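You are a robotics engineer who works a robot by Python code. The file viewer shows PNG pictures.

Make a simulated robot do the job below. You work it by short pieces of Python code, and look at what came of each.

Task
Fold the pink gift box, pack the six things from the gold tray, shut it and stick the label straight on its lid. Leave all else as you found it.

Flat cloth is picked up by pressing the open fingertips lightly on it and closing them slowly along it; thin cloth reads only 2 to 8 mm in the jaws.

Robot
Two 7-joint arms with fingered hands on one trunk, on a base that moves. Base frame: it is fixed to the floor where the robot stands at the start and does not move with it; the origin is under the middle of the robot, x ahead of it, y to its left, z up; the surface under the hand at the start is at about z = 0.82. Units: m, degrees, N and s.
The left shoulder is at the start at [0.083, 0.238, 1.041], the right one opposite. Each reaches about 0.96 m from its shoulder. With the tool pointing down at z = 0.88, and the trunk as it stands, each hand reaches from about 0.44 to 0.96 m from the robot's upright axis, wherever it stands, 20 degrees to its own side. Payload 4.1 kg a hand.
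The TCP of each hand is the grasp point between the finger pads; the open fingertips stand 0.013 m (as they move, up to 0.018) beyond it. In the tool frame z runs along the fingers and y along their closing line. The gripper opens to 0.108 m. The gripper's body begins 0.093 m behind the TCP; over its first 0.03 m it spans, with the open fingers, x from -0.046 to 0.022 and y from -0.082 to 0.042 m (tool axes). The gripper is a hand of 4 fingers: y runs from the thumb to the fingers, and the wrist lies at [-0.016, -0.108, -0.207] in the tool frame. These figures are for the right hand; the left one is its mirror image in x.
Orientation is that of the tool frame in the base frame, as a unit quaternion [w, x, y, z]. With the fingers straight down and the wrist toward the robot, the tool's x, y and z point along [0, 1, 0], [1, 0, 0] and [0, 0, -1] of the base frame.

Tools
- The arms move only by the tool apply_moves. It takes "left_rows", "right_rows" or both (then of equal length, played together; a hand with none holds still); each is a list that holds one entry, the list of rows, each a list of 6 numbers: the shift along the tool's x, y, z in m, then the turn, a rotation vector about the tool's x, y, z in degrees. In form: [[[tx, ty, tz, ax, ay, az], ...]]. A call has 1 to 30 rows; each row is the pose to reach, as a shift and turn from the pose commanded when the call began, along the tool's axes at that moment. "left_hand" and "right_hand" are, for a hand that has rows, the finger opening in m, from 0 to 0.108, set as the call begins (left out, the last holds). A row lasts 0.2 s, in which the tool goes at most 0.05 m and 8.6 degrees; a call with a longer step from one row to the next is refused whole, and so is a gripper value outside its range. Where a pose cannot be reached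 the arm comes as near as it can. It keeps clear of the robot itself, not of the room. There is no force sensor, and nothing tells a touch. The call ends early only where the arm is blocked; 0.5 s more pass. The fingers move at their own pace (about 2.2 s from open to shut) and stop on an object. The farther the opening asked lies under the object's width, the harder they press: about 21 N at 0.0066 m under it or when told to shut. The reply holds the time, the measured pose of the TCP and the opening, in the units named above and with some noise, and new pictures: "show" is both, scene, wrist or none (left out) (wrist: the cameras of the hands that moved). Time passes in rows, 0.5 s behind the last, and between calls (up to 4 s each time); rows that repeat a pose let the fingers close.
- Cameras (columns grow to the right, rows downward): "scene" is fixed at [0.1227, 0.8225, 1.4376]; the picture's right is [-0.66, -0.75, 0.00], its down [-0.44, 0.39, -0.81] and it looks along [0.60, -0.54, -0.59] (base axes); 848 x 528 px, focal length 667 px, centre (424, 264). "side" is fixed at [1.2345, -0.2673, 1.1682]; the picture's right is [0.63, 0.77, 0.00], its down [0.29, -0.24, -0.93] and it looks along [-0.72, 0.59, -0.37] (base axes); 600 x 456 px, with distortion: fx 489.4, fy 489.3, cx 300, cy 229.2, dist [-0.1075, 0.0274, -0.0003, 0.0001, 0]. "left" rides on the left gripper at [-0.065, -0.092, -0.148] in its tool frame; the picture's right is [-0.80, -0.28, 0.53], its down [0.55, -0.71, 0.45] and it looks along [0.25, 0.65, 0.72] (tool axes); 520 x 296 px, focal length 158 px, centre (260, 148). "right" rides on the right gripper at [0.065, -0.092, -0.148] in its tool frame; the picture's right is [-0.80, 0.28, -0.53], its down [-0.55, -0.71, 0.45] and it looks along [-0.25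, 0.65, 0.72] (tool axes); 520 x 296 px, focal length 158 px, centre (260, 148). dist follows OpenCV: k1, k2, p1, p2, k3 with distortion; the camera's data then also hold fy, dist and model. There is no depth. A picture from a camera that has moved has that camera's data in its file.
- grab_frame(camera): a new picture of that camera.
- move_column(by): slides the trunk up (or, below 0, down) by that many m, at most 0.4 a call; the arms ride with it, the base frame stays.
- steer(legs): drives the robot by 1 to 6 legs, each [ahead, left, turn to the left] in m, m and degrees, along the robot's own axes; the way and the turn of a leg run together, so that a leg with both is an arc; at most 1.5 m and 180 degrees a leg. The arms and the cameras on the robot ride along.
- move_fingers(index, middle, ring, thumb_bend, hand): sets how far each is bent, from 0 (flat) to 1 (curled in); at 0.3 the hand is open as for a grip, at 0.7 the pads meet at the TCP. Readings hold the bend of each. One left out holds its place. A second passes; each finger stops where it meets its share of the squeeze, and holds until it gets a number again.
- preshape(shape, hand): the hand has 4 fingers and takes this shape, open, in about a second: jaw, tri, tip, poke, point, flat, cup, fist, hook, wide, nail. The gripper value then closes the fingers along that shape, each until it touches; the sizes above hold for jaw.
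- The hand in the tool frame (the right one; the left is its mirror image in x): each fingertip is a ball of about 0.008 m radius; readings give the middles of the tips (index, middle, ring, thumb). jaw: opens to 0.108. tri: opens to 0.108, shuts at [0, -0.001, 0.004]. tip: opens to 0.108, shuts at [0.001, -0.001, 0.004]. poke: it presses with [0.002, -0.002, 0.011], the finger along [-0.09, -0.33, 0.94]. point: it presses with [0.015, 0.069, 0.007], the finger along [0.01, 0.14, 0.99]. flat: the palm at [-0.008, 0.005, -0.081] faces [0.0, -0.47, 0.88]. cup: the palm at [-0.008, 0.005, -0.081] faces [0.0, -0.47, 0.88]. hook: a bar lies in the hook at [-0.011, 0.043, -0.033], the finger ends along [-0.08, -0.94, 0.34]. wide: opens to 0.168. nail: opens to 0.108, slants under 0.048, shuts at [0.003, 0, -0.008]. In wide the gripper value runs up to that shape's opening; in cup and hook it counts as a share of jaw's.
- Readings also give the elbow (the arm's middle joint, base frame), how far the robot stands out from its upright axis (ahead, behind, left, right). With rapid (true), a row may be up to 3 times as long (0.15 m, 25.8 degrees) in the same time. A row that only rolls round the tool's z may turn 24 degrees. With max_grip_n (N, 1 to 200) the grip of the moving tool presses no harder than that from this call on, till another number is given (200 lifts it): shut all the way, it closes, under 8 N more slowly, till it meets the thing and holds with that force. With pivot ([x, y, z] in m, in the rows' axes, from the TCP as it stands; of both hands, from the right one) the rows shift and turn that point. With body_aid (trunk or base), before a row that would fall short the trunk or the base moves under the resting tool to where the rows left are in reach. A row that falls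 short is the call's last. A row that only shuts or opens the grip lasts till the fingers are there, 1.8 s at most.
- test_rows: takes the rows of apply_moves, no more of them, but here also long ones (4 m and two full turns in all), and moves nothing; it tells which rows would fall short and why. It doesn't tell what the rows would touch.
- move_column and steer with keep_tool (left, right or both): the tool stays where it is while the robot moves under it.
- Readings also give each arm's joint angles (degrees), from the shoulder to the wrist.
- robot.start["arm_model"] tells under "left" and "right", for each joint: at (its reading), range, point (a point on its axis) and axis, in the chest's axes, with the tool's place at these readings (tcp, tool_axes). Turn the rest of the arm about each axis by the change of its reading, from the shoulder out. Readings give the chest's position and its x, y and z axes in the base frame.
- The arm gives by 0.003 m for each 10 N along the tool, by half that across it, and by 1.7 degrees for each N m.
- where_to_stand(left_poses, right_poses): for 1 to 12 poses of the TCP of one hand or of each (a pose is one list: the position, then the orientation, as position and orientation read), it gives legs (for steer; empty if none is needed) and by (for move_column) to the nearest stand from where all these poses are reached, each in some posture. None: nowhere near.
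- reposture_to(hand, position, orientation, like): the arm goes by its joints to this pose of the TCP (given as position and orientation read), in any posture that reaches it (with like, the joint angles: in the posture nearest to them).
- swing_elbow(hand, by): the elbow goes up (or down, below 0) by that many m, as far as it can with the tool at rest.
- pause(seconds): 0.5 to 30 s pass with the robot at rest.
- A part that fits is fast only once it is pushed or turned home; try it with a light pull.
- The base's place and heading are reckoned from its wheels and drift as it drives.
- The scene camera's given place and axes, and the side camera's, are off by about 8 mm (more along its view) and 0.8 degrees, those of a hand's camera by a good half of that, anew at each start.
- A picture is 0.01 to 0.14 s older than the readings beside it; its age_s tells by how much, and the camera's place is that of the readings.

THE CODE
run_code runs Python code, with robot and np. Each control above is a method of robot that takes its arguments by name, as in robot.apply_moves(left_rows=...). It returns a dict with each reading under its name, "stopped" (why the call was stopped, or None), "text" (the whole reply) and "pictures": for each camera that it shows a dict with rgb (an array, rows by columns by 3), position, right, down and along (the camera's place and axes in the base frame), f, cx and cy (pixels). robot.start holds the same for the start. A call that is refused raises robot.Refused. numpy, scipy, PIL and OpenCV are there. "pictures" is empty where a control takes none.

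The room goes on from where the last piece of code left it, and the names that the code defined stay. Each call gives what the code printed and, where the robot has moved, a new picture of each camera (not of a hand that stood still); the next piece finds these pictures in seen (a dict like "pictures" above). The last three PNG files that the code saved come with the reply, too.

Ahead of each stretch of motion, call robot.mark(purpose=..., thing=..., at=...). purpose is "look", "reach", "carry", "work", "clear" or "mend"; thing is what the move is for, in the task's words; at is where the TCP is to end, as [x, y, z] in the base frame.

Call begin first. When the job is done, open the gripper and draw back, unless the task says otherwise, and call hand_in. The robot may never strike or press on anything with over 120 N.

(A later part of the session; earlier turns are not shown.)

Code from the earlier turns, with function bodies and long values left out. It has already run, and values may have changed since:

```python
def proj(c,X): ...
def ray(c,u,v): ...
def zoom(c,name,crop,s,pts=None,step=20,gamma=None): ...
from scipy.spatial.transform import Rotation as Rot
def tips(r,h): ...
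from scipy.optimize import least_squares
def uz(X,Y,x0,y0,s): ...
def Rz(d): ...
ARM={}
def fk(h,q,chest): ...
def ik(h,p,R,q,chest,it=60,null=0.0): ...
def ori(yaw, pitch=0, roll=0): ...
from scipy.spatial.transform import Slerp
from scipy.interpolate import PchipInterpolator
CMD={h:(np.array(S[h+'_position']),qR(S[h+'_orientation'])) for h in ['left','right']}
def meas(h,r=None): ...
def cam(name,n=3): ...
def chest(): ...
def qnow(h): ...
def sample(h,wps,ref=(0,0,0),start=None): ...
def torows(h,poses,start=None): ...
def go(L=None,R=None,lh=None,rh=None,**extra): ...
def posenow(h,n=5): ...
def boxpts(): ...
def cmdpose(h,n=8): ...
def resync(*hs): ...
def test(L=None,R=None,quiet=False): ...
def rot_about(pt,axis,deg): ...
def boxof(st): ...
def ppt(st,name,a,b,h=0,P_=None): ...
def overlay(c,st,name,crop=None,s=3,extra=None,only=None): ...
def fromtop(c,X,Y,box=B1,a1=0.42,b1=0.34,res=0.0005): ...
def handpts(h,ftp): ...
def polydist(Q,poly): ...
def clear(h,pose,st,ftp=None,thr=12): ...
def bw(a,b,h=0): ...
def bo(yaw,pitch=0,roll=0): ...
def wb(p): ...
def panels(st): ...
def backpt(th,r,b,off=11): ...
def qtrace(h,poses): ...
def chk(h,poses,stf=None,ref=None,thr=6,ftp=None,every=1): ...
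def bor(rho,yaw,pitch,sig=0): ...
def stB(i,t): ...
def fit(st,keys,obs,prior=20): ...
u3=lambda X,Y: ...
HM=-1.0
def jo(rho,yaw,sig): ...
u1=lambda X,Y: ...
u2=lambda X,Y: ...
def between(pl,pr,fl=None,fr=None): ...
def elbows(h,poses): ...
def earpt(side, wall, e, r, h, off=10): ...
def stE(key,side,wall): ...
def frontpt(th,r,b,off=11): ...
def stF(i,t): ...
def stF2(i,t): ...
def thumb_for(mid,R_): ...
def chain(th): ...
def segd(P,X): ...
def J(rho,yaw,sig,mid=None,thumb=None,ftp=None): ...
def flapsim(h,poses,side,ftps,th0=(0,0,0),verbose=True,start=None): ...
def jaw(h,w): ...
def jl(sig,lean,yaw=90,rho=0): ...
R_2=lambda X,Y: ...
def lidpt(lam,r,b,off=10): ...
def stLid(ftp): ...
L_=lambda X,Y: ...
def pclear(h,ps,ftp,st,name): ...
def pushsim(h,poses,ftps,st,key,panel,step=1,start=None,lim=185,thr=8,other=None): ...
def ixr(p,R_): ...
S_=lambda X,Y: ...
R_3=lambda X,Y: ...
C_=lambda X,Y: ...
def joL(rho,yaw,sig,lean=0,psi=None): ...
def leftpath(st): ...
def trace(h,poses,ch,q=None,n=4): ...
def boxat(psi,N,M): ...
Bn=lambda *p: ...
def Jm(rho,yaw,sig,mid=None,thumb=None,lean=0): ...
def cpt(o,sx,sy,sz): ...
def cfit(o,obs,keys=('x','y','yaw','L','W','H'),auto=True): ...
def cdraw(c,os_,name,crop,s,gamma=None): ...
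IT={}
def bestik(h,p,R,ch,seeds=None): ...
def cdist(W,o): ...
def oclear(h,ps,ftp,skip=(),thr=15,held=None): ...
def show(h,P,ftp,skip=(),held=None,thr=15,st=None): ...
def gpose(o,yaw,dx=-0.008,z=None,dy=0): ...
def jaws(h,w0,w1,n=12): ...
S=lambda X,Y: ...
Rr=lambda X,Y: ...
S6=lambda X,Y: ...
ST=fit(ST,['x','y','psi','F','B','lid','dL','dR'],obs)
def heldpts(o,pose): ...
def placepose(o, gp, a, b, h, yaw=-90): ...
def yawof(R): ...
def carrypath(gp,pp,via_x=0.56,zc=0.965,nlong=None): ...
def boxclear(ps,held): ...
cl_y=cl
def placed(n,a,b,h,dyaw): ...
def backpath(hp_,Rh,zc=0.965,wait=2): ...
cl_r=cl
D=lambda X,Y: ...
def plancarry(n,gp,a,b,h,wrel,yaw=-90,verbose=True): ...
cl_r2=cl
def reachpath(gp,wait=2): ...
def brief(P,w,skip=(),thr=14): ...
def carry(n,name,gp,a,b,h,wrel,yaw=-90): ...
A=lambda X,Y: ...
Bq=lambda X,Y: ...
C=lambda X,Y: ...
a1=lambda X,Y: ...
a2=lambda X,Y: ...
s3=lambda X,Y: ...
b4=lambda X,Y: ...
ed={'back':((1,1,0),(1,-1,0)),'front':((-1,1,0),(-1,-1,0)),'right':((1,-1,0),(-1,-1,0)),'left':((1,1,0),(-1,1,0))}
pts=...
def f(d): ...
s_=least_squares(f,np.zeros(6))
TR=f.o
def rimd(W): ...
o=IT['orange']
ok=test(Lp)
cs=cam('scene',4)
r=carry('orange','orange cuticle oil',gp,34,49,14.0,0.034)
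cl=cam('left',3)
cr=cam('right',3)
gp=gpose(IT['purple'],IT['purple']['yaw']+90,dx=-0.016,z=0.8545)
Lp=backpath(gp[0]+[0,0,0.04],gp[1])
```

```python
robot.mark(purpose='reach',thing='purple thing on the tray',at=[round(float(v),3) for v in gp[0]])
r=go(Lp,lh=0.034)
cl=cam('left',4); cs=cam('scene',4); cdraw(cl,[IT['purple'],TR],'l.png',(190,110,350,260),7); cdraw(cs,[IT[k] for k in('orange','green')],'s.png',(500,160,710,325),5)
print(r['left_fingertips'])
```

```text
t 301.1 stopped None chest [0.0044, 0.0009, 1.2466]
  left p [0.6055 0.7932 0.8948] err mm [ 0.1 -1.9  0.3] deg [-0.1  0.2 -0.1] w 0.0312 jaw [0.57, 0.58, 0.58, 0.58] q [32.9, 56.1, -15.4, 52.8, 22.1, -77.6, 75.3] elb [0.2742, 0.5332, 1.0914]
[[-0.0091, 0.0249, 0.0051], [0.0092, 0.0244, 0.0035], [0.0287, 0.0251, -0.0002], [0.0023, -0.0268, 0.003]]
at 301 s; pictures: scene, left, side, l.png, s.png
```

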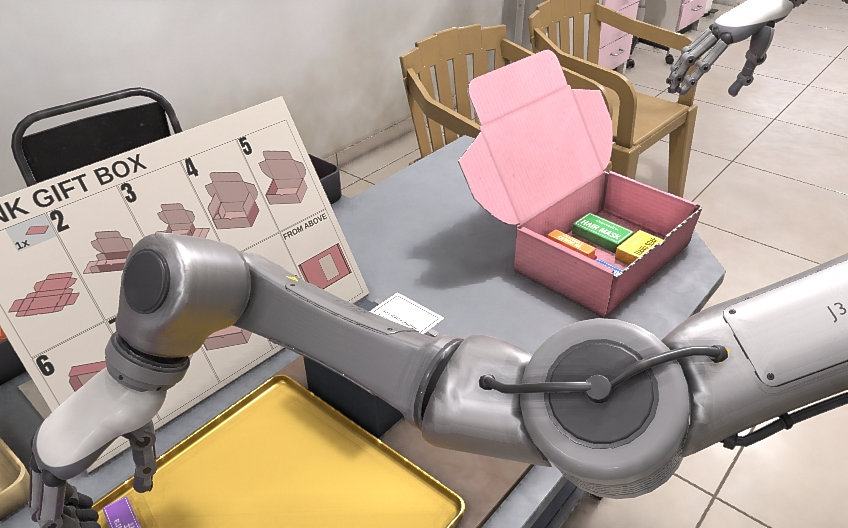

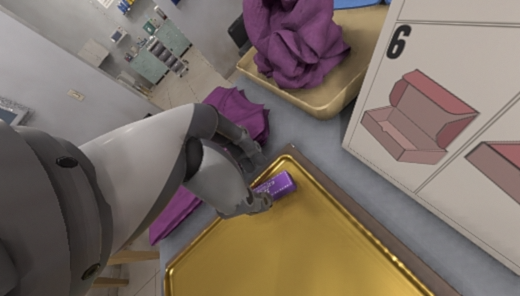

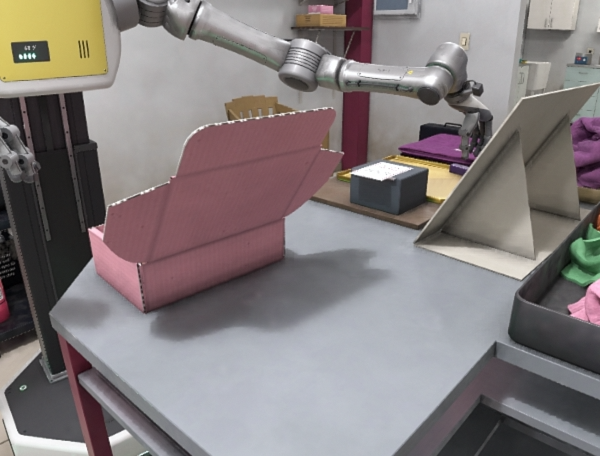

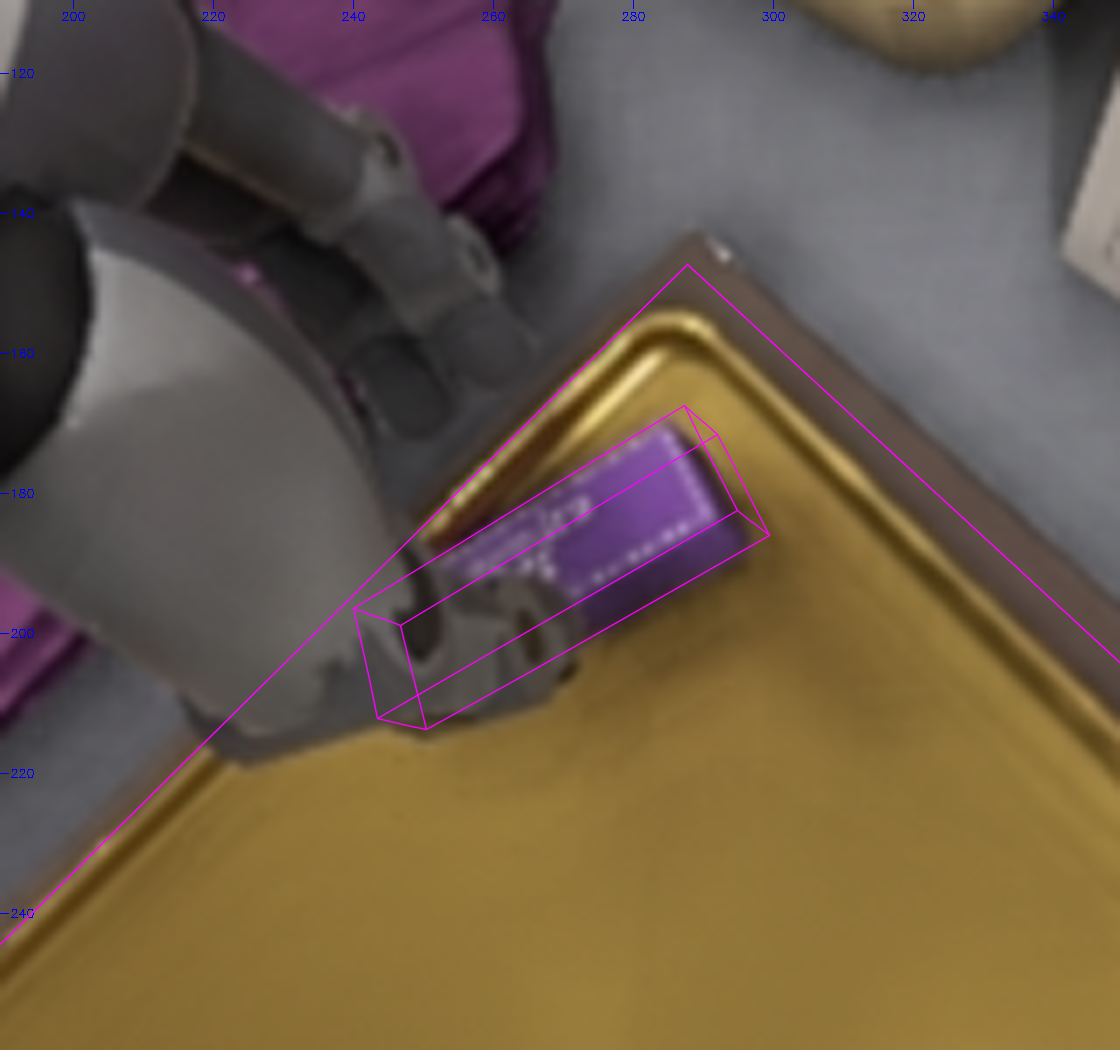

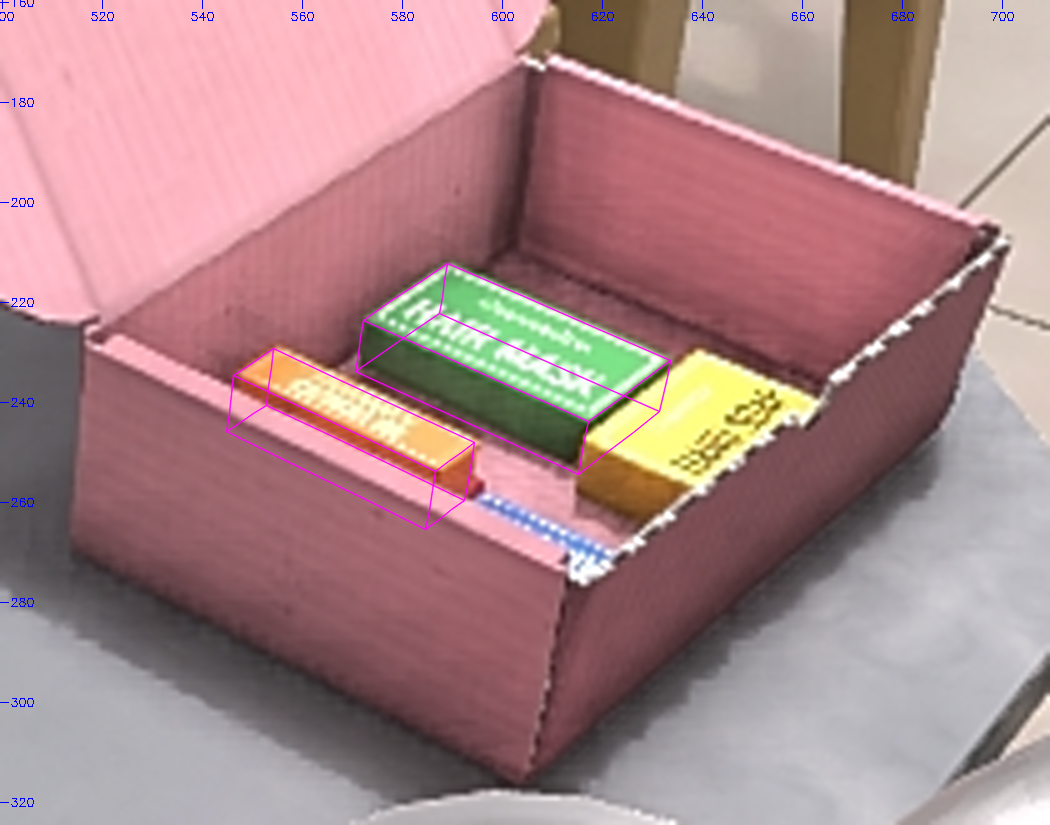

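```python
IT['purple']['x']-=0.0025; IT['purple']['y']-=0.0008; IT['purple']['L']=84
gp=(gp[0]+[-0.002,0.0012,0],gp[1])
Dp=sample('left',[(*gp,3)])
assert test(Dp,None,True)
robot.mark(purpose='reach',thing='purple thing on the tray',at=[round(float(v),3) for v in gp[0]])
r=go(Dp)
r=go([gp],lh=0.0); print(r['left_fingertips'])
cl=cam('left',3); cdraw(cl,[IT['purple']],'l.png',(190,110,350,260),7)
pp,Cp=plancarry('purple',gp,29,-41,20.6,0.036); print(len(Cp),test(Cp))
```

```text
t 302.9 stopped None chest [0.0044, 0.0006, 1.2467]
  left p [0.6036 0.7985 0.8567] err mm [0.2 2.2 2.2] deg [-0.1  0.2 -0.1] w 0.0334 jaw [0.58, 0.58, 0.58, 0.58] q [33.3, 53.6, -17.0, 46.7, 21.0, -71.9, 75.7] elb [0.2783, 0.5215, 1.0811]
t 304.0 stopped None chest [0.0045, 0.0009, 1.2466]
  left p [0.6025 0.7959 0.8554] err mm [-0.9 -0.4  0.9] deg [-0.1  0.2 -0.1] w 0.0201 jaw [0.62, 0.63, 0.65, 0.62] q [33.1, 53.6, -16.9, 46.8, 21.1, -71.9, 75.8] elb [0.2758, 0.5218, 1.0823]
[[-0.0095, 0.0177, 0.0049], [0.0103, 0.0171, 0.0042], [0.0276, 0.0148, 0.0005], [0.0006, -0.0196, 0.0031]]
28 [0.6   0.008 0.886] -86  |  held a -13..71 b -52..-28 h 46
29 [0.6   0.007 0.873] -86  |  held a -13..71 b -53..-29 h 33
30 [0.6   0.007 0.866] -86  | held/yellow 7, held/green 5 held a -13..71 b -53..-29 h 25
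31 [0.6   0.007 0.861] -86  | held/yellow 3, held/green 1 held a -13..71 b -53..-29 h 21
left 32 [0.042 7.421]
every row is in reach
32 True
at 304 s; pictures: scene, left, side, l.png
```

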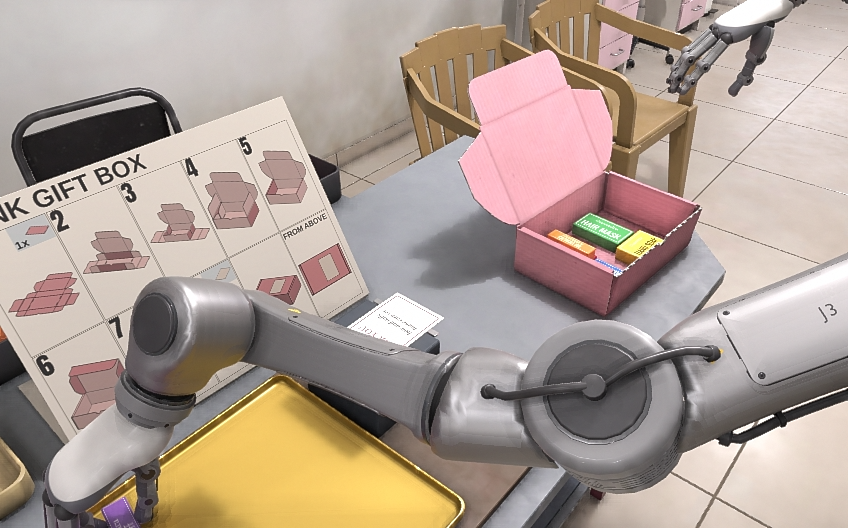

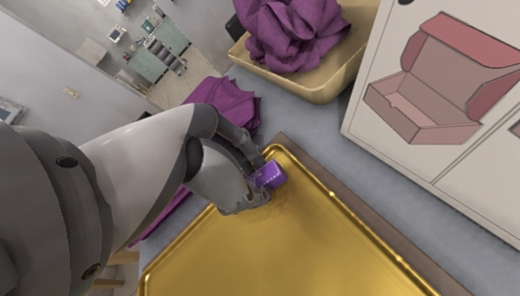

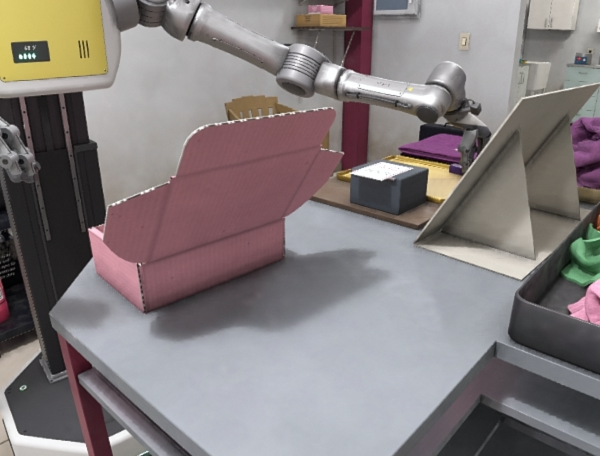

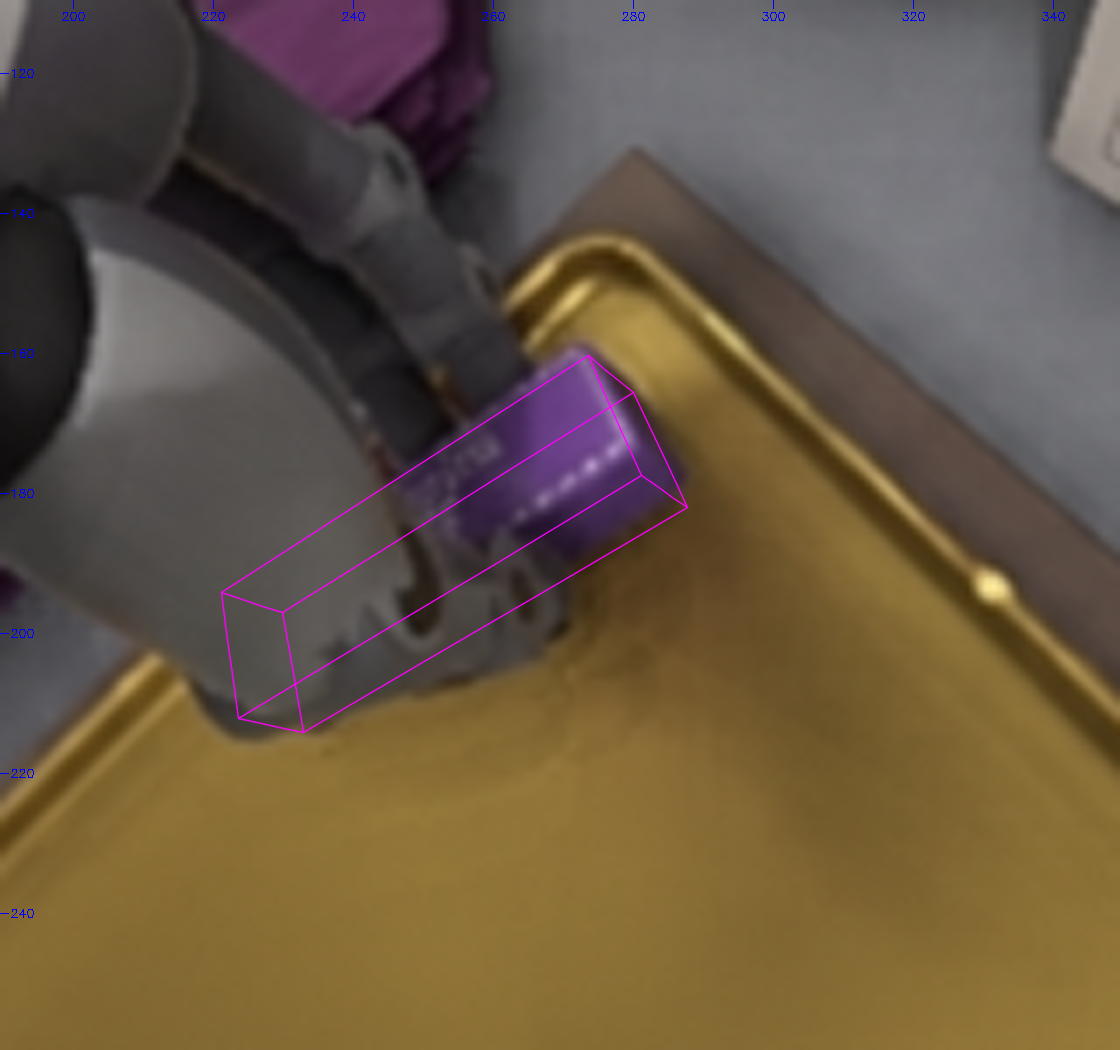

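```python
def resamp(P,n,start):
    Pp=[start]+P; t=np.arange(len(Pp)); tt=np.linspace(0,len(P),n+1)[1:]
    pp_=PchipInterpolator(t,np.array([p for p,_ in Pp]))(tt); RR=Slerp(t,Rot.from_matrix([R_ for _,R_ in Pp]))(np.clip(tt,0,len(P))).as_matrix()
    return list(zip(pp_,RR))
IT['purple']['y']+=0.001
gm=(meas('left')[0],gp[1]); pp=placepose(IT['purple'],gm,29,-41,20.6); Cp=resamp(carrypath(gp,pp),30,gp)
assert test(Cp)
robot.mark(purpose='carry',thing='purple thing on the tray',at=[round(float(v),3) for v in pp[0]])
r=go(Cp); placed('purple',29,-41,20.3,pp[2])
cl=cam('left',3); cr=cam('right',3); cs=cam('scene',4)
cdraw(cl,[IT[k] for k in('green','purple')],'l.png',(160,60,380,296),4); cdraw(cr,[IT[k] for k in('purple',)],'r.png',(140,0,340,160),5)
```

```text
left 30 [0.045 7.916]
every row is in reach
t 311.3 stopped None chest [0.0038, -0.0004, 1.2447]
  left p [0.6001 0.0085 0.8641] err mm [-0.9  0.3  2.2] deg [ 0.  0. -0.] w 0.0195 jaw [0.63, 0.64, 0.65, 0.63] q [47.2, 30.8, -50.5, 99.2, 71.6, -67.0, -24.8] elb [0.3789, 0.3735, 1.0419]
at 311 s; pictures: scene, left, side, l.png, r.png
```

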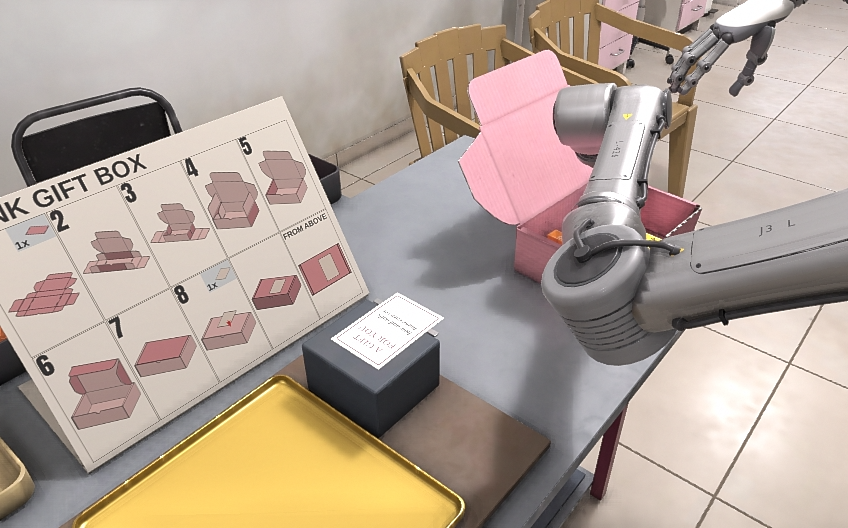

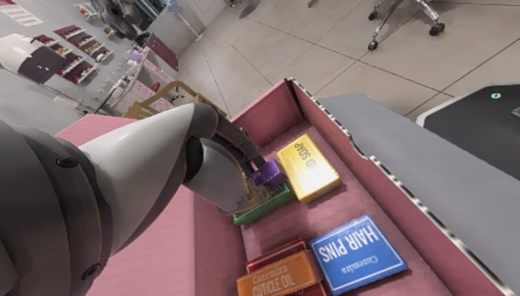

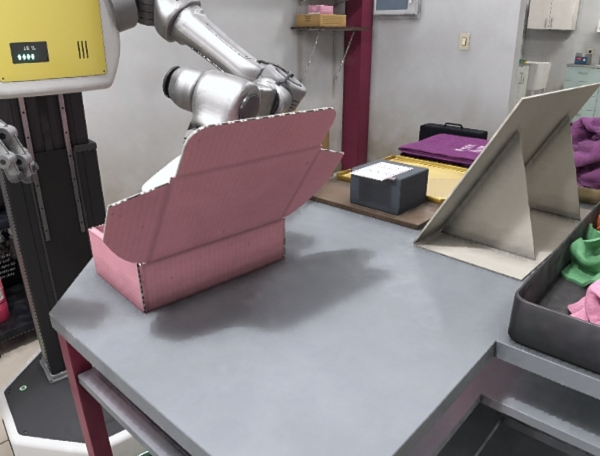

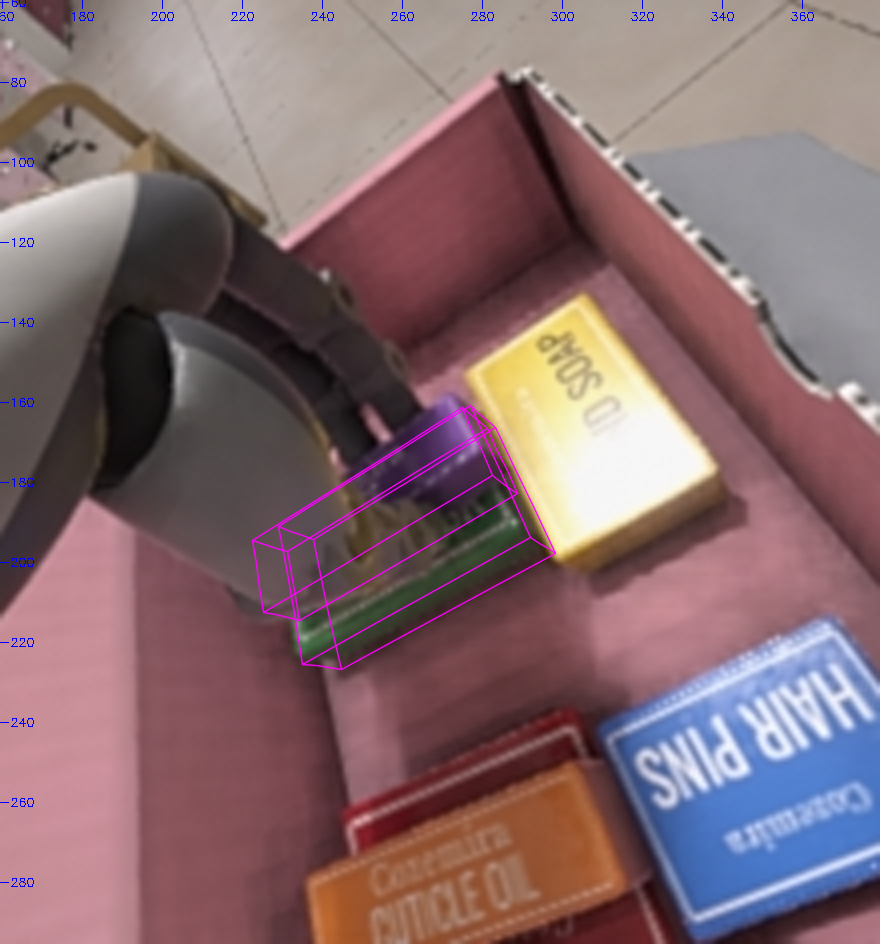

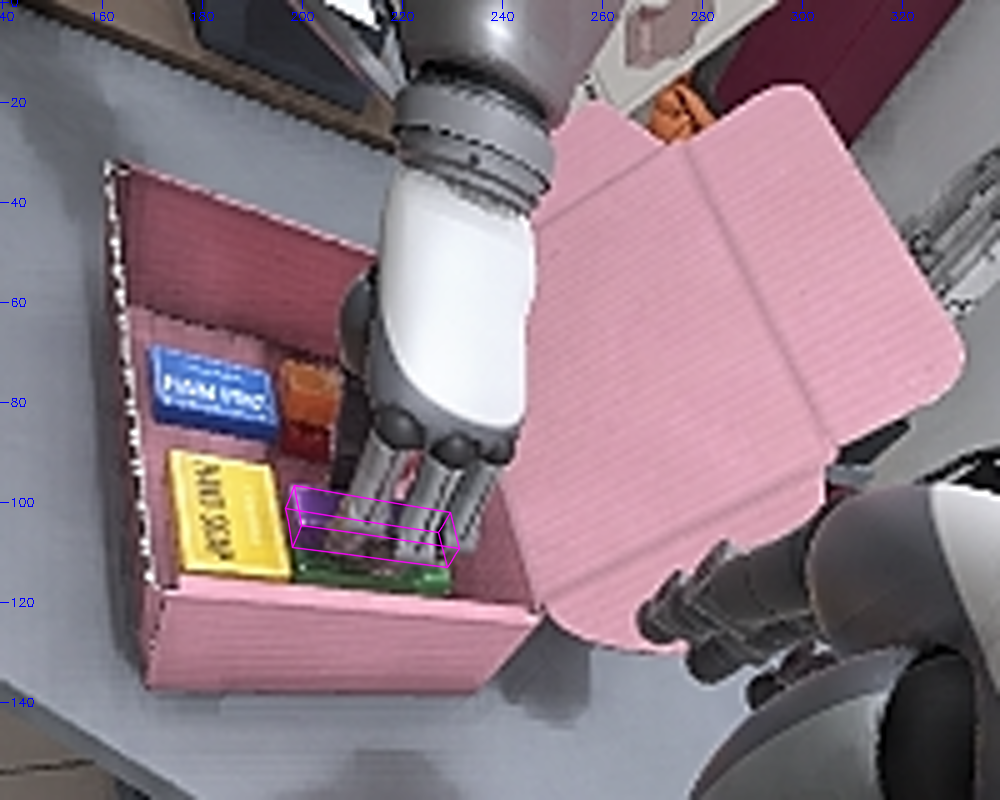

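```python
def stl(lam,**k): return dict(ST,lid=lam+90-ST['B'],**k)
def pinch(st,panel,d,t,gam,dl):
    # d: from the flap's hinge, t: along it (r for dust flaps, b for the tuck)
    T_=panels(st)[panel][0]; Rb=Rz(st['psi'])@T_[:3,:3]; m=-Rb[:,2]
    if panel=='tuck': P=ppt(st,panel,306+d,t,HM); u,v=Rb[:,0],Rb[:,1]
    else:
        s=1 if panel=='dL' else -1; P=ppt(st,panel,152+t,s*(111+d),HM); u,v=s*Rb[:,1],Rb[:,0]
    g,dd=np.radians([gam,dl]); e=np.cos(g)*u+np.sin(g)*v
    z=-(np.cos(dd)*e-np.sin(dd)*m); y=np.cos(dd)*m+np.sin(dd)*e; R_=np.stack([np.cross(y,z),y,z],1)
    return P-R_@np.array([0,0,0.0035]),R_
def multiik(h,ps,ch,n=14):
    best=None; rg=np.random.default_rng(1); lim=ARM[h]['lim']
    for k in range(n):
        q0=qnow(h)+(rg.normal(size=7)*25 if k else 0); q,e,mg=ik(h,*ps,np.clip(q0,lim[:,0]+2,lim[:,1]-2),ch,it=70,null=0.05)
        sc=(e>0.001,-min(mg,25)+np.abs(q-qnow(h)).mean()*0.1)
        if best is None or sc<best[0]: best=(sc,q,e,mg)
    return '%s e%d m%d'%(np.round(best[1]).astype(int),best[2]*1000,best[3])
JS=lambda h:jaw(h,0.003)
print(HM)
for dz in (0,0.12):
    ch=chest()+[0,0,dz]; print('dz',dz)
    for lam,th_,dl in [(-35,3,27),(-27,15,40),(-28,70,10),(-30,128,-25)]:
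        st=stl(lam,tuck=th_); ps=pinch(st,'tuck',50,15,10,dl); print('tuck',lam,th_,np.round(ps[0],3),multiik('left',ps,ch,6),clear('left',ps,st,JS('left'),6))
    for lam,th_,g,dl in [(-33,4,25,22),(-28,45,25,10),(-22,94,28,-28),(10,94,42,-28),(48,94,62,-28)]:
        st=stl(lam,tuck=66,dL=th_,dR=th_); pl=pinch(st,'dL',44,100,g,dl); pr=pinch(st,'dR',44,100,g,dl)
        print('flap',lam,th_,np.round(pl[0],3),multiik('left',pl,ch,6),multiik('right',pr,ch,6),between(pl,pr,JS('left'),JS('right')),clear('left',pl,st,JS('left'),12))
```

```text
-1.0
dz 0
tuck -35 3 [0.783 0.077 1.067] [ 71  32 -52  84  49 -84  69] e0 m30 index/tuck -2, middle/tuck -1, ring/tuck -3, thumb/tuck -1
tuck -27 15 [0.746 0.075 1.084] [ 49  26 -43 105  -1 -83  71] e0 m31 index/tuck -5, middle/tuck -3, ring/tuck -6, thumb/tuck -2
tuck -28 70 [0.704 0.072 1.07 ] [ 25   9 -31 108 -36 -53  56] e0 m32 index/tuck 0, middle/tuck 0, ring/tuck -1, thumb/tuck 0
tuck -30 128 [0.692 0.071 1.023] [  7 -21  -9 104  -6  -3 -16] e0 m2 index/tuck -1, middle/tuck -1, ring/tuck 1, thumb/tuck -3
flap -33 4 [0.71  0.215 0.983] [ 28  36 -17 107  43 -69  92] e0 m36 [ 36  28 -25 101  40 -69  92] e0 m42 287 index/dL -1, middle/dL 0, ring/dL -2, thumb/dL 0
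flap -28 45 [0.677 0.199 1.001] [ 29  25 -26 117   5 -98 115] e0 m17 [ 32  -2 -17 107 -12 -95  93] e0 m20 207 index/dL 0, middle/dL 0, ring/dL -1, thumb/dL 0
flap -22 94 [0.656 0.163 1.007] [  92   55 -111  126   41  -78 -154] e0 m17 [  32  -13  -18  103  -28 -103  109] e0 m10 91 index/dL -1, middle/dL -1, ring/dL 1, thumb/dL -5
flap 10 94 [0.599 0.159 0.988] [  8  -4 -24 123 -37 -84 117] e0 m18 [ 14  -3 -35 116 -36 -86 124] e0 m19 96 index/dL -1, middle/dL -1, ring/dL 1, thumb/dL -5
flap 48 94 [0.555 0.157 0.93 ] [-15 -11 -21 115 -57 -38 133] e0 m12 [-10 -10 -31 108 -61 -42 138] e0 m13 105 index/dL -1, middle/dL -1, ring/dL 1, thumb/dL -5, ring/eFL 0, ring/oL -3, ring/sL -3, ring/iL -3
dz 0.12
tuck -35 3 [0.783 0.077 1.067] [ 59  26 -49  79  36 -78  65] e0 m37 index/tuck -2, middle/tuck -1, ring/tuck -3, thumb/tuck -1
tuck -27 15 [0.746 0.075 1.084] [ 35  17 -40  96 -15 -69  67] e0 m39 index/tuck -5, middle/tuck -3, ring/tuck -6, thumb/tuck -2
tuck -28 70 [0.704 0.072 1.07 ] [ 12  -3 -21  94 -53 -27  60] e0 m20 index/tuck 0, middle/tuck 0, ring/tuck -1, thumb/tuck 0
tuck -30 128 [0.692 0.071 1.023] [  4 -13 -13  91  20  14 -34] e0 m10 index/tuck -1, middle/tuck -1, ring/tuck 1, thumb/tuck -3
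flap -33 4 [0.71  0.215 0.983] [ 22  32 -21  97  39 -56  85] e0 m47 [ 29  20 -24  90  35 -58  81] e0 m43 287 index/dL -1, middle/dL 0, ring/dL -2, thumb/dL 0
flap -28 45 [0.677 0.199 1.001] [ 18  14 -21 106  -7 -80 106] e0 m34 [ 23   5 -26  98 -11 -78 104] e0 m28 207 index/dL 0, middle/dL 0, ring/dL -1, thumb/dL 0
flap -22 94 [0.656 0.163 1.007] [  80   47 -116  116   29  -75 -148] e0 m23 [ 24   0 -32  97 -20 -91 128] e0 m22 91 index/dL -1, middle/dL -1, ring/dL 1, thumb/dL -5
flap 10 94 [0.599 0.159 0.988] [  69   43 -121  119    2  -94 -134] e0 m20 [  3  -5 -32 102 -43 -64 131] e0 m17 96 index/dL -1, middle/dL -1, ring/dL 1, thumb/dL -5
flap 48 94 [0.555 0.157 0.93 ] [-17 -22   4 100 -36  -5  93] e101 m1 [-18 -22  -2  96 -37  -3  89] e135 m1 105 index/dL -1, middle/dL -1, ring/dL 1, thumb/dL -5, ring/eFL 0, ring/oL -3, ring/sL -3, ring/iL -3
at 311 s; pictures: none, as the robot has not moved
```

```python
def trows(L,R):
    kw={}
    if L: kw['left_rows']=[torows('left',L)]
    if R: kw['right_rows']=[torows('right',R)]
    t=robot.test_rows(**kw)['text']; return '\n'.join(l for l in t.split('\n') if 'fingertips' not in l)
def flapseq(keys,d=42,r=106):
    return [[pinch(stl(lam,tuck=66,dL=t_,dR=t_),pn,d,r,g,dl) for lam,t_,g,dl in keys] for pn in('dL','dR')]
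for name,keys in {'A':[(-33,4,25,22),(-30,25,25,18),(-28,50,25,0),(-24,75,26,-20),(-20,94,28,-32),(-5,94,34,-32),(12,94,42,-32),(30,94,50,-32),(46,94,58,-32)],
                  'B':[(-33,4,35,22),(-30,25,35,18),(-28,50,37,0),(-24,75,40,-20),(-20,94,43,-32),(-5,94,50,-32),(12,94,58,-32),(30,94,66,-32),(46,94,72,-32)]}.items():
    Ls,Rs=flapseq(keys); pre=[(CMD['left'][0]+[0,0,0.1],CMD['left'][1]),(np.array([0.62,0.27,1.0]),ori(-60,20))]
    print(name,trows(pre+Ls,[CMD['right']]*2+Rs))
    for h,P in (('left',Ls),('right',Rs)):
        q={'left':[28,36,-17,107,43,-69,92],'right':[36,28,-25,101,40,-69,92]}[h]; q=ik(h,*P[0],q,chest(),it=80,null=0.05)[0]; prev=P[0]
        for k,ps in zip(keys,P):
            for p_ in resamp([ps],4,prev): q,e,mg=ik(h,*p_,q,chest(),it=25,null=0.03)
            prev=ps; st=stl(k[0],tuck=66,dL=k[1],dR=k[1])
            if h=='left' or k==keys[-1]: print(' ',h,k,np.round(q).astype(int),round(e*1000),np.round(fk(h,q,chest())[2][3],2),between(Ls[keys.index(k)],Rs[keys.index(k)],JS('left'),JS('right')),', '.join(x for x in clear(h,ps,st,JS(h),22).split(', ') if '/d' not in x or 'thumb' in x))
```

```text
A every row is in reach
  left (-33, 4, 25, 22) [ 29  39 -19 107  44 -68  94] 0 [0.28 0.45 1.  ] 283 thumb/dL 0
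  left (-30, 25, 25, 18) [ 29  35 -25 115  21 -82 111] 0 [0.28 0.43 0.98] 270 thumb/dL 0
  left (-28, 50, 25, 0) [ 31  30 -26 118  15 -96 119] 0 [0.3  0.4  0.98] 234 thumb/dL 0
  left (-24, 75, 26, -20) [  30   22  -25  119    6 -105  125] 0 [0.3  0.35 0.95] 201 thumb/dL -2
  left (-20, 94, 28, -32) [  29    9  -22  117  -10 -108  123] 0 [0.29 0.27 0.93] 126 thumb/dL -7
  left (-5, 94, 34, -32) [ 19   1 -21 122 -24 -97 116] 0 [0.22 0.23 0.89] 128 thumb/dL -7
  left (12, 94, 42, -32) [  7  -1 -24 125 -32 -81 118] 0 [0.15 0.22 0.87] 131 thumb/dL -7
  left (30, 94, 50, -32) [ -5   0 -27 123 -42 -60 126] 0 [0.07 0.22 0.86] 134 thumb/dL -7
  left (46, 94, 58, -32) [-14  -4 -24 116 -54 -39 136] 0 [0.01 0.2  0.87] 137 thumb/tuck 15, thumb/dL -7, ring/eFL 8, ring/oL 5, ring/sL 5, ring/iL 6
  right (46, 94, 58, -32) [ -8  -4 -33 110 -57 -42 141] 0 [ 0.04 -0.2   0.86] 137 thumb/tuck 15, thumb/dR -7, ring/eFR 8, ring/oR 5, ring/sR 5, ring/iR 6
B every row is in reach
  left (-33, 4, 35, 22) [ 34  44 -26 106  47 -70  91] 0 [0.3  0.47 1.04] 283 thumb/dL 0
  left (-30, 25, 35, 18) [ 36  42 -32 114  29 -85 111] 0 [0.31 0.46 1.03] 244 thumb/dL 0
  left (-28, 50, 37, 0) [  41   40  -36  115   31 -100  124] 0 [0.34 0.44 1.05] 196 thumb/dL 0
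  left (-24, 75, 40, -20) [  44   39  -38  117   36 -108  142] 0 [0.36 0.43 1.06] 182 thumb/dL -2
  left (-20, 94, 43, -32) [  45   35  -39  118   34 -114  156] 1 [0.36 0.41 1.05] 131 thumb/dL -7
  left (-5, 94, 50, -32) [  36   32  -38  126   19 -114  153] 3 [0.33 0.4  1.  ] 134 thumb/dL -7
  left (12, 94, 58, -32) [  23   19  -33  129   -7 -109  137] 0 [0.25 0.33 0.92] 137 thumb/tuck 15, thumb/dL -7
  left (30, 94, 66, -32) [  7   6 -29 128 -27 -89 124] 0 [0.14 0.26 0.87] 142 thumb/tuck 7, thumb/dL -7
  left (46, 94, 72, -32) [ -6   2 -29 125 -38 -66 126] 0 [0.06 0.24 0.86] 145 thumb/tuck 3, thumb/dL -7, ring/eFL 10, ring/oL 8, ring/sL 7, ring/iL 7
  right (46, 94, 72, -32) [ -1   0 -37 118 -39 -67 129] 0 [ 0.09 -0.22  0.86] 145 thumb/tuck 3, thumb/dR -7, ring/eFR 10, ring/oR 8, ring/sR 7, ring/iR 7
at 311 s; pictures: scene, side
```

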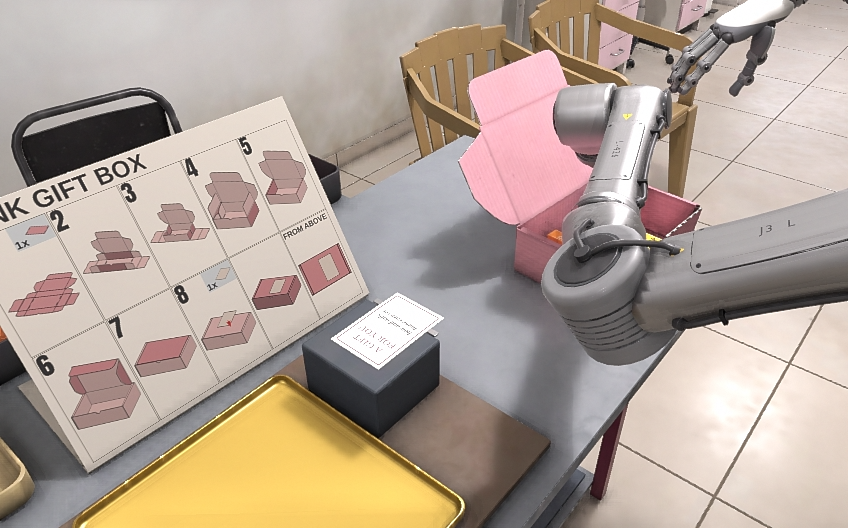

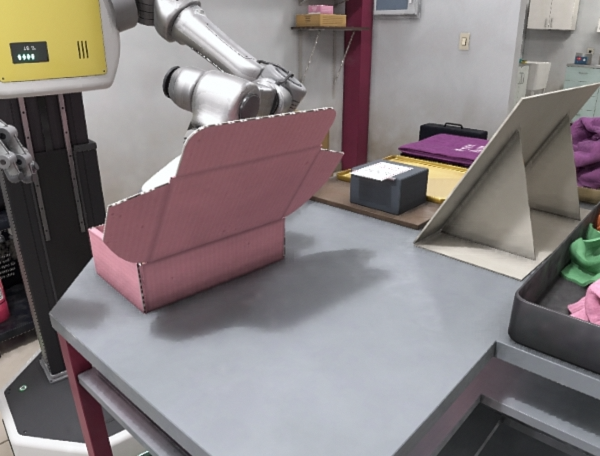

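```python
lam0=ST['lid']+ST['B']-90; print(lam0)
st0=stl(lam0,tuck=3); TB,TG=12,18
tp=pinch(st0,'tuck',50,TB,TG,22); e_=panels(st0)['tuck'][0][:3,0]; e_=Rz(ST['psi'])@e_
print(np.round(tp[0],3),np.round(tp[1],2),yawof(tp[1]))
p0,R0=CMD['left']; sl=Slerp([0,1],Rot.from_matrix([R0,tp[1]])); S_=lambda u:sl(u).as_matrix()
Lp=sample('left',[(p0+[0,0,0.003],R0,2),(p0+[0,0.003,0.075],R0,3),(np.array([0.625,0.03,1.04]),S_(0.3),4),(np.array([0.71,0.055,1.118]),S_(0.72),4),(tp[0]+e_*0.036+[-0.012,0,0.016],tp[1],3),(tp[0]+e_*0.018,tp[1],2),(*tp,2)])
Q=trace('left',Lp,chest())
for i,ps in enumerate(Lp): print(i,np.round(ps[0],3),clear('left',ps,st0,jaw('left',0.036),22),np.round(Q[i]).astype(int))
keys=[(-29,10,30,3),(-26,35,24,4),(-28,70,8,4),(-33,102,-8,4),(-39,130,-22,4)]
Tp=sample('left',[(*pinch(stl(l,tuck=t_),'tuck',50,TB,TG+ (t_/130)*10,dl),n) for l,t_,dl,n in keys],start=tp)
print(test(Lp)); print(trows(Lp[1::2]+Tp,None)); print(np.round(trace('left',Lp+Tp,chest())[len(Lp)::3]).astype(int))
```

```text
-34.750543527226185
[0.782 0.075 1.068] [[-0.22  0.97 -0.13]
 [ 0.94  0.18 -0.3 ]
 [-0.26 -0.18 -0.95]] 10.440900251667735
0 [0.601 0.008 0.863] middle/eBR 20, middle/oR 20, middle/sR 13, ring/sR 19, middle/iR 13, ring/iR 19 [ 49  32 -54  98  74 -64 -25   0  46]
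1 [0.601 0.008 0.865] middle/eBR 21, middle/oR 20, middle/sR 14, ring/sR 19, middle/iR 14, ring/iR 19 [ 51  34 -56  99  75 -62 -24   0  45]
2 [0.601 0.009 0.879] middle/sR 22, middle/iR 22 [ 53  35 -57 100  77 -61 -22   0  44]
3 [0.601 0.01  0.908]  [ 56  37 -58 102  79 -62 -20   0  42]
4 [0.601 0.011 0.937]  [ 59  39 -58 104  82 -62 -18   0  40]
5 [0.603 0.014 0.963]  [ 60  41 -58 107  80 -61  -8   0  37]
6 [0.608 0.019 0.99 ]  [ 62  43 -58 109  79 -61   2   0  35]
7 [0.616 0.024 1.016]  [ 65  45 -58 110  78 -61  11   0  34]
8 [0.625 0.03  1.04 ]  [ 67  47 -58 110  77 -61  20   0  34]
9 [0.639 0.036 1.065]  [ 70  48 -59 110  75 -62  31   0  34]
10 [0.66  0.042 1.09 ]  [ 74  49 -61 108  74 -64  42   0  36]
11 [0.685 0.048 1.11 ]  [ 78  49 -63 104  74 -65  51   0  40]
12 [0.71  0.055 1.118]  [ 81  48 -65 100  73 -66  60   0  44]
13 [0.741 0.063 1.118]  [ 83  46 -68  94  73 -67  66   0  48]
14 [0.773 0.072 1.116] middle/tuck 18, ring/tuck 18 [ 85  44 -70  86  73 -68  70   0  47]
15 [0.789 0.076 1.114] ring/tuck 21 [ 86  42 -72  82  73 -70  78   0  45]
16 [0.791 0.076 1.1  ] index/tuck 21, middle/tuck 16, ring/tuck 14 [ 86  41 -73  81  72 -68  78   0  47]
17 [0.792 0.075 1.083] index/tuck 18, middle/tuck 16, ring/tuck 14, thumb/tuck 15 [ 84  41 -74  81  71 -67  79   0  48]
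18 [0.789 0.075 1.074] index/tuck 17, middle/tuck 17, ring/tuck 16, thumb/tuck 12 [ 83  41 -74  82  70 -67  79   0  48]
19 [0.782 0.075 1.068] index/tuck 14, middle/tuck 15, ring/tuck 13, thumb/tuck 15 [ 83  41 -74  84  69 -67  81   0  48]
left 20 [ 0.034 10.451]
every row is in reach
True
every row is in reach
[[ 81  44 -74  92  59 -66  89   0  49]
 [ 69  46 -69 107  27 -71 101   0  37]
 [ 52  40 -58 113  -1 -72  96   0  31]
 [ 36  33 -47 112 -23 -57  87   0  32]
 [ 26  26 -39 106 -38 -37  83   0  38]
 [ 19  18 -28  99 -53 -16  81   0  41]
 [ 15   5 -14  91 -57   5  66   0  28]]
at 311 s; pictures: scene, side
```

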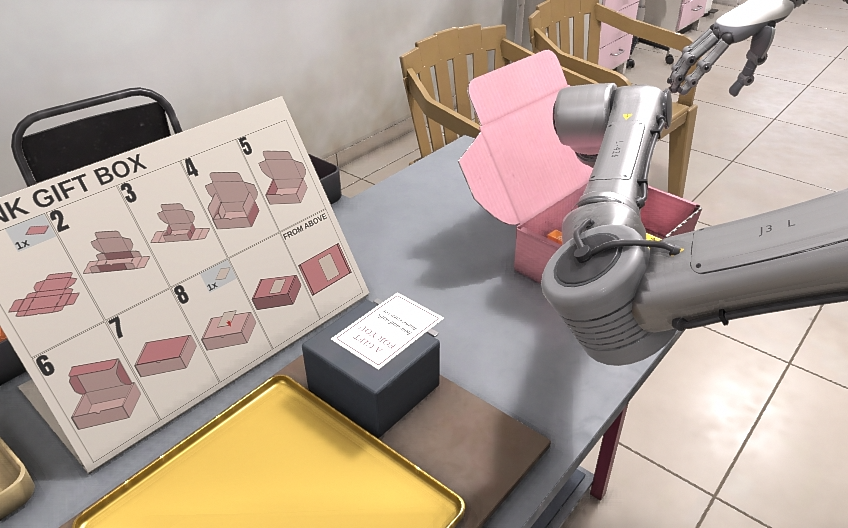

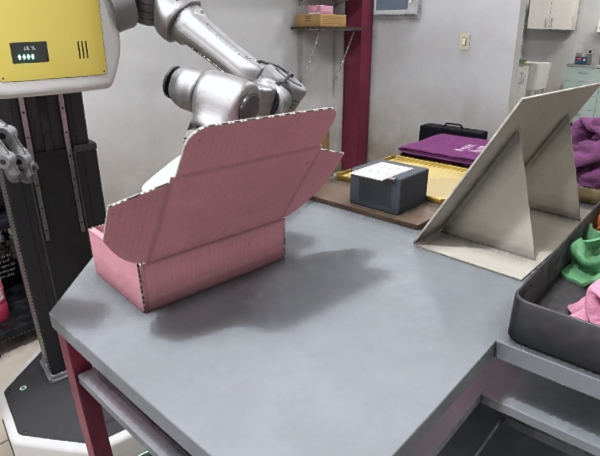

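```python
Lp=sample('left',[(p0+[0,0,0.003],R0,2),(p0+[0,0.003,0.075],R0,3),(np.array([0.625,0.03,1.045]),S_(0.38),5),(np.array([0.71,0.055,1.122]),S_(0.76),5),(tp[0]+e_*0.038+[-0.012,0,0.018],tp[1],4),(tp[0]+e_*0.018,tp[1],2),(*tp,2)])
assert test(Lp)
robot.mark(purpose='reach',thing='tuck flap of the lid',at=[round(float(v),3) for v in tp[0]])
r=go(Lp,lh=0.036)
cs=cam('scene',4); cd=cam('side',4); cl=cam('left',3); cr=cam('right',3)
overlay(cd,st0,'d.png',(130,40,370,220),5,only=['lid','tuck','dL','dR'],extra=list(proj(cd,tips(r,'left')))); overlay(cl,st0,'l.png',(150,60,430,296),4,only=['lid','tuck','dL','dR']); zoom(cr,'r.png',(140,0,340,160),6)
```

```text
left 23 [0.029 7.565]
every row is in reach
t 317.4 stopped None chest [0.006, -0.0005, 1.2453]
  left p [0.7831 0.0746 1.0661] err mm [ 0.8 -0.  -1.5] deg [ 0.  -0.1  0.3] w 0.0355 jaw [0.57, 0.57, 0.57, 0.57] q [66.2, 28.4, -40.7, 82.4, 47.5, -88.4, 68.2] elb [0.4445, 0.3252, 1.1485]
at 317 s; pictures: scene, left, side, d.png, l.png, r.png
```

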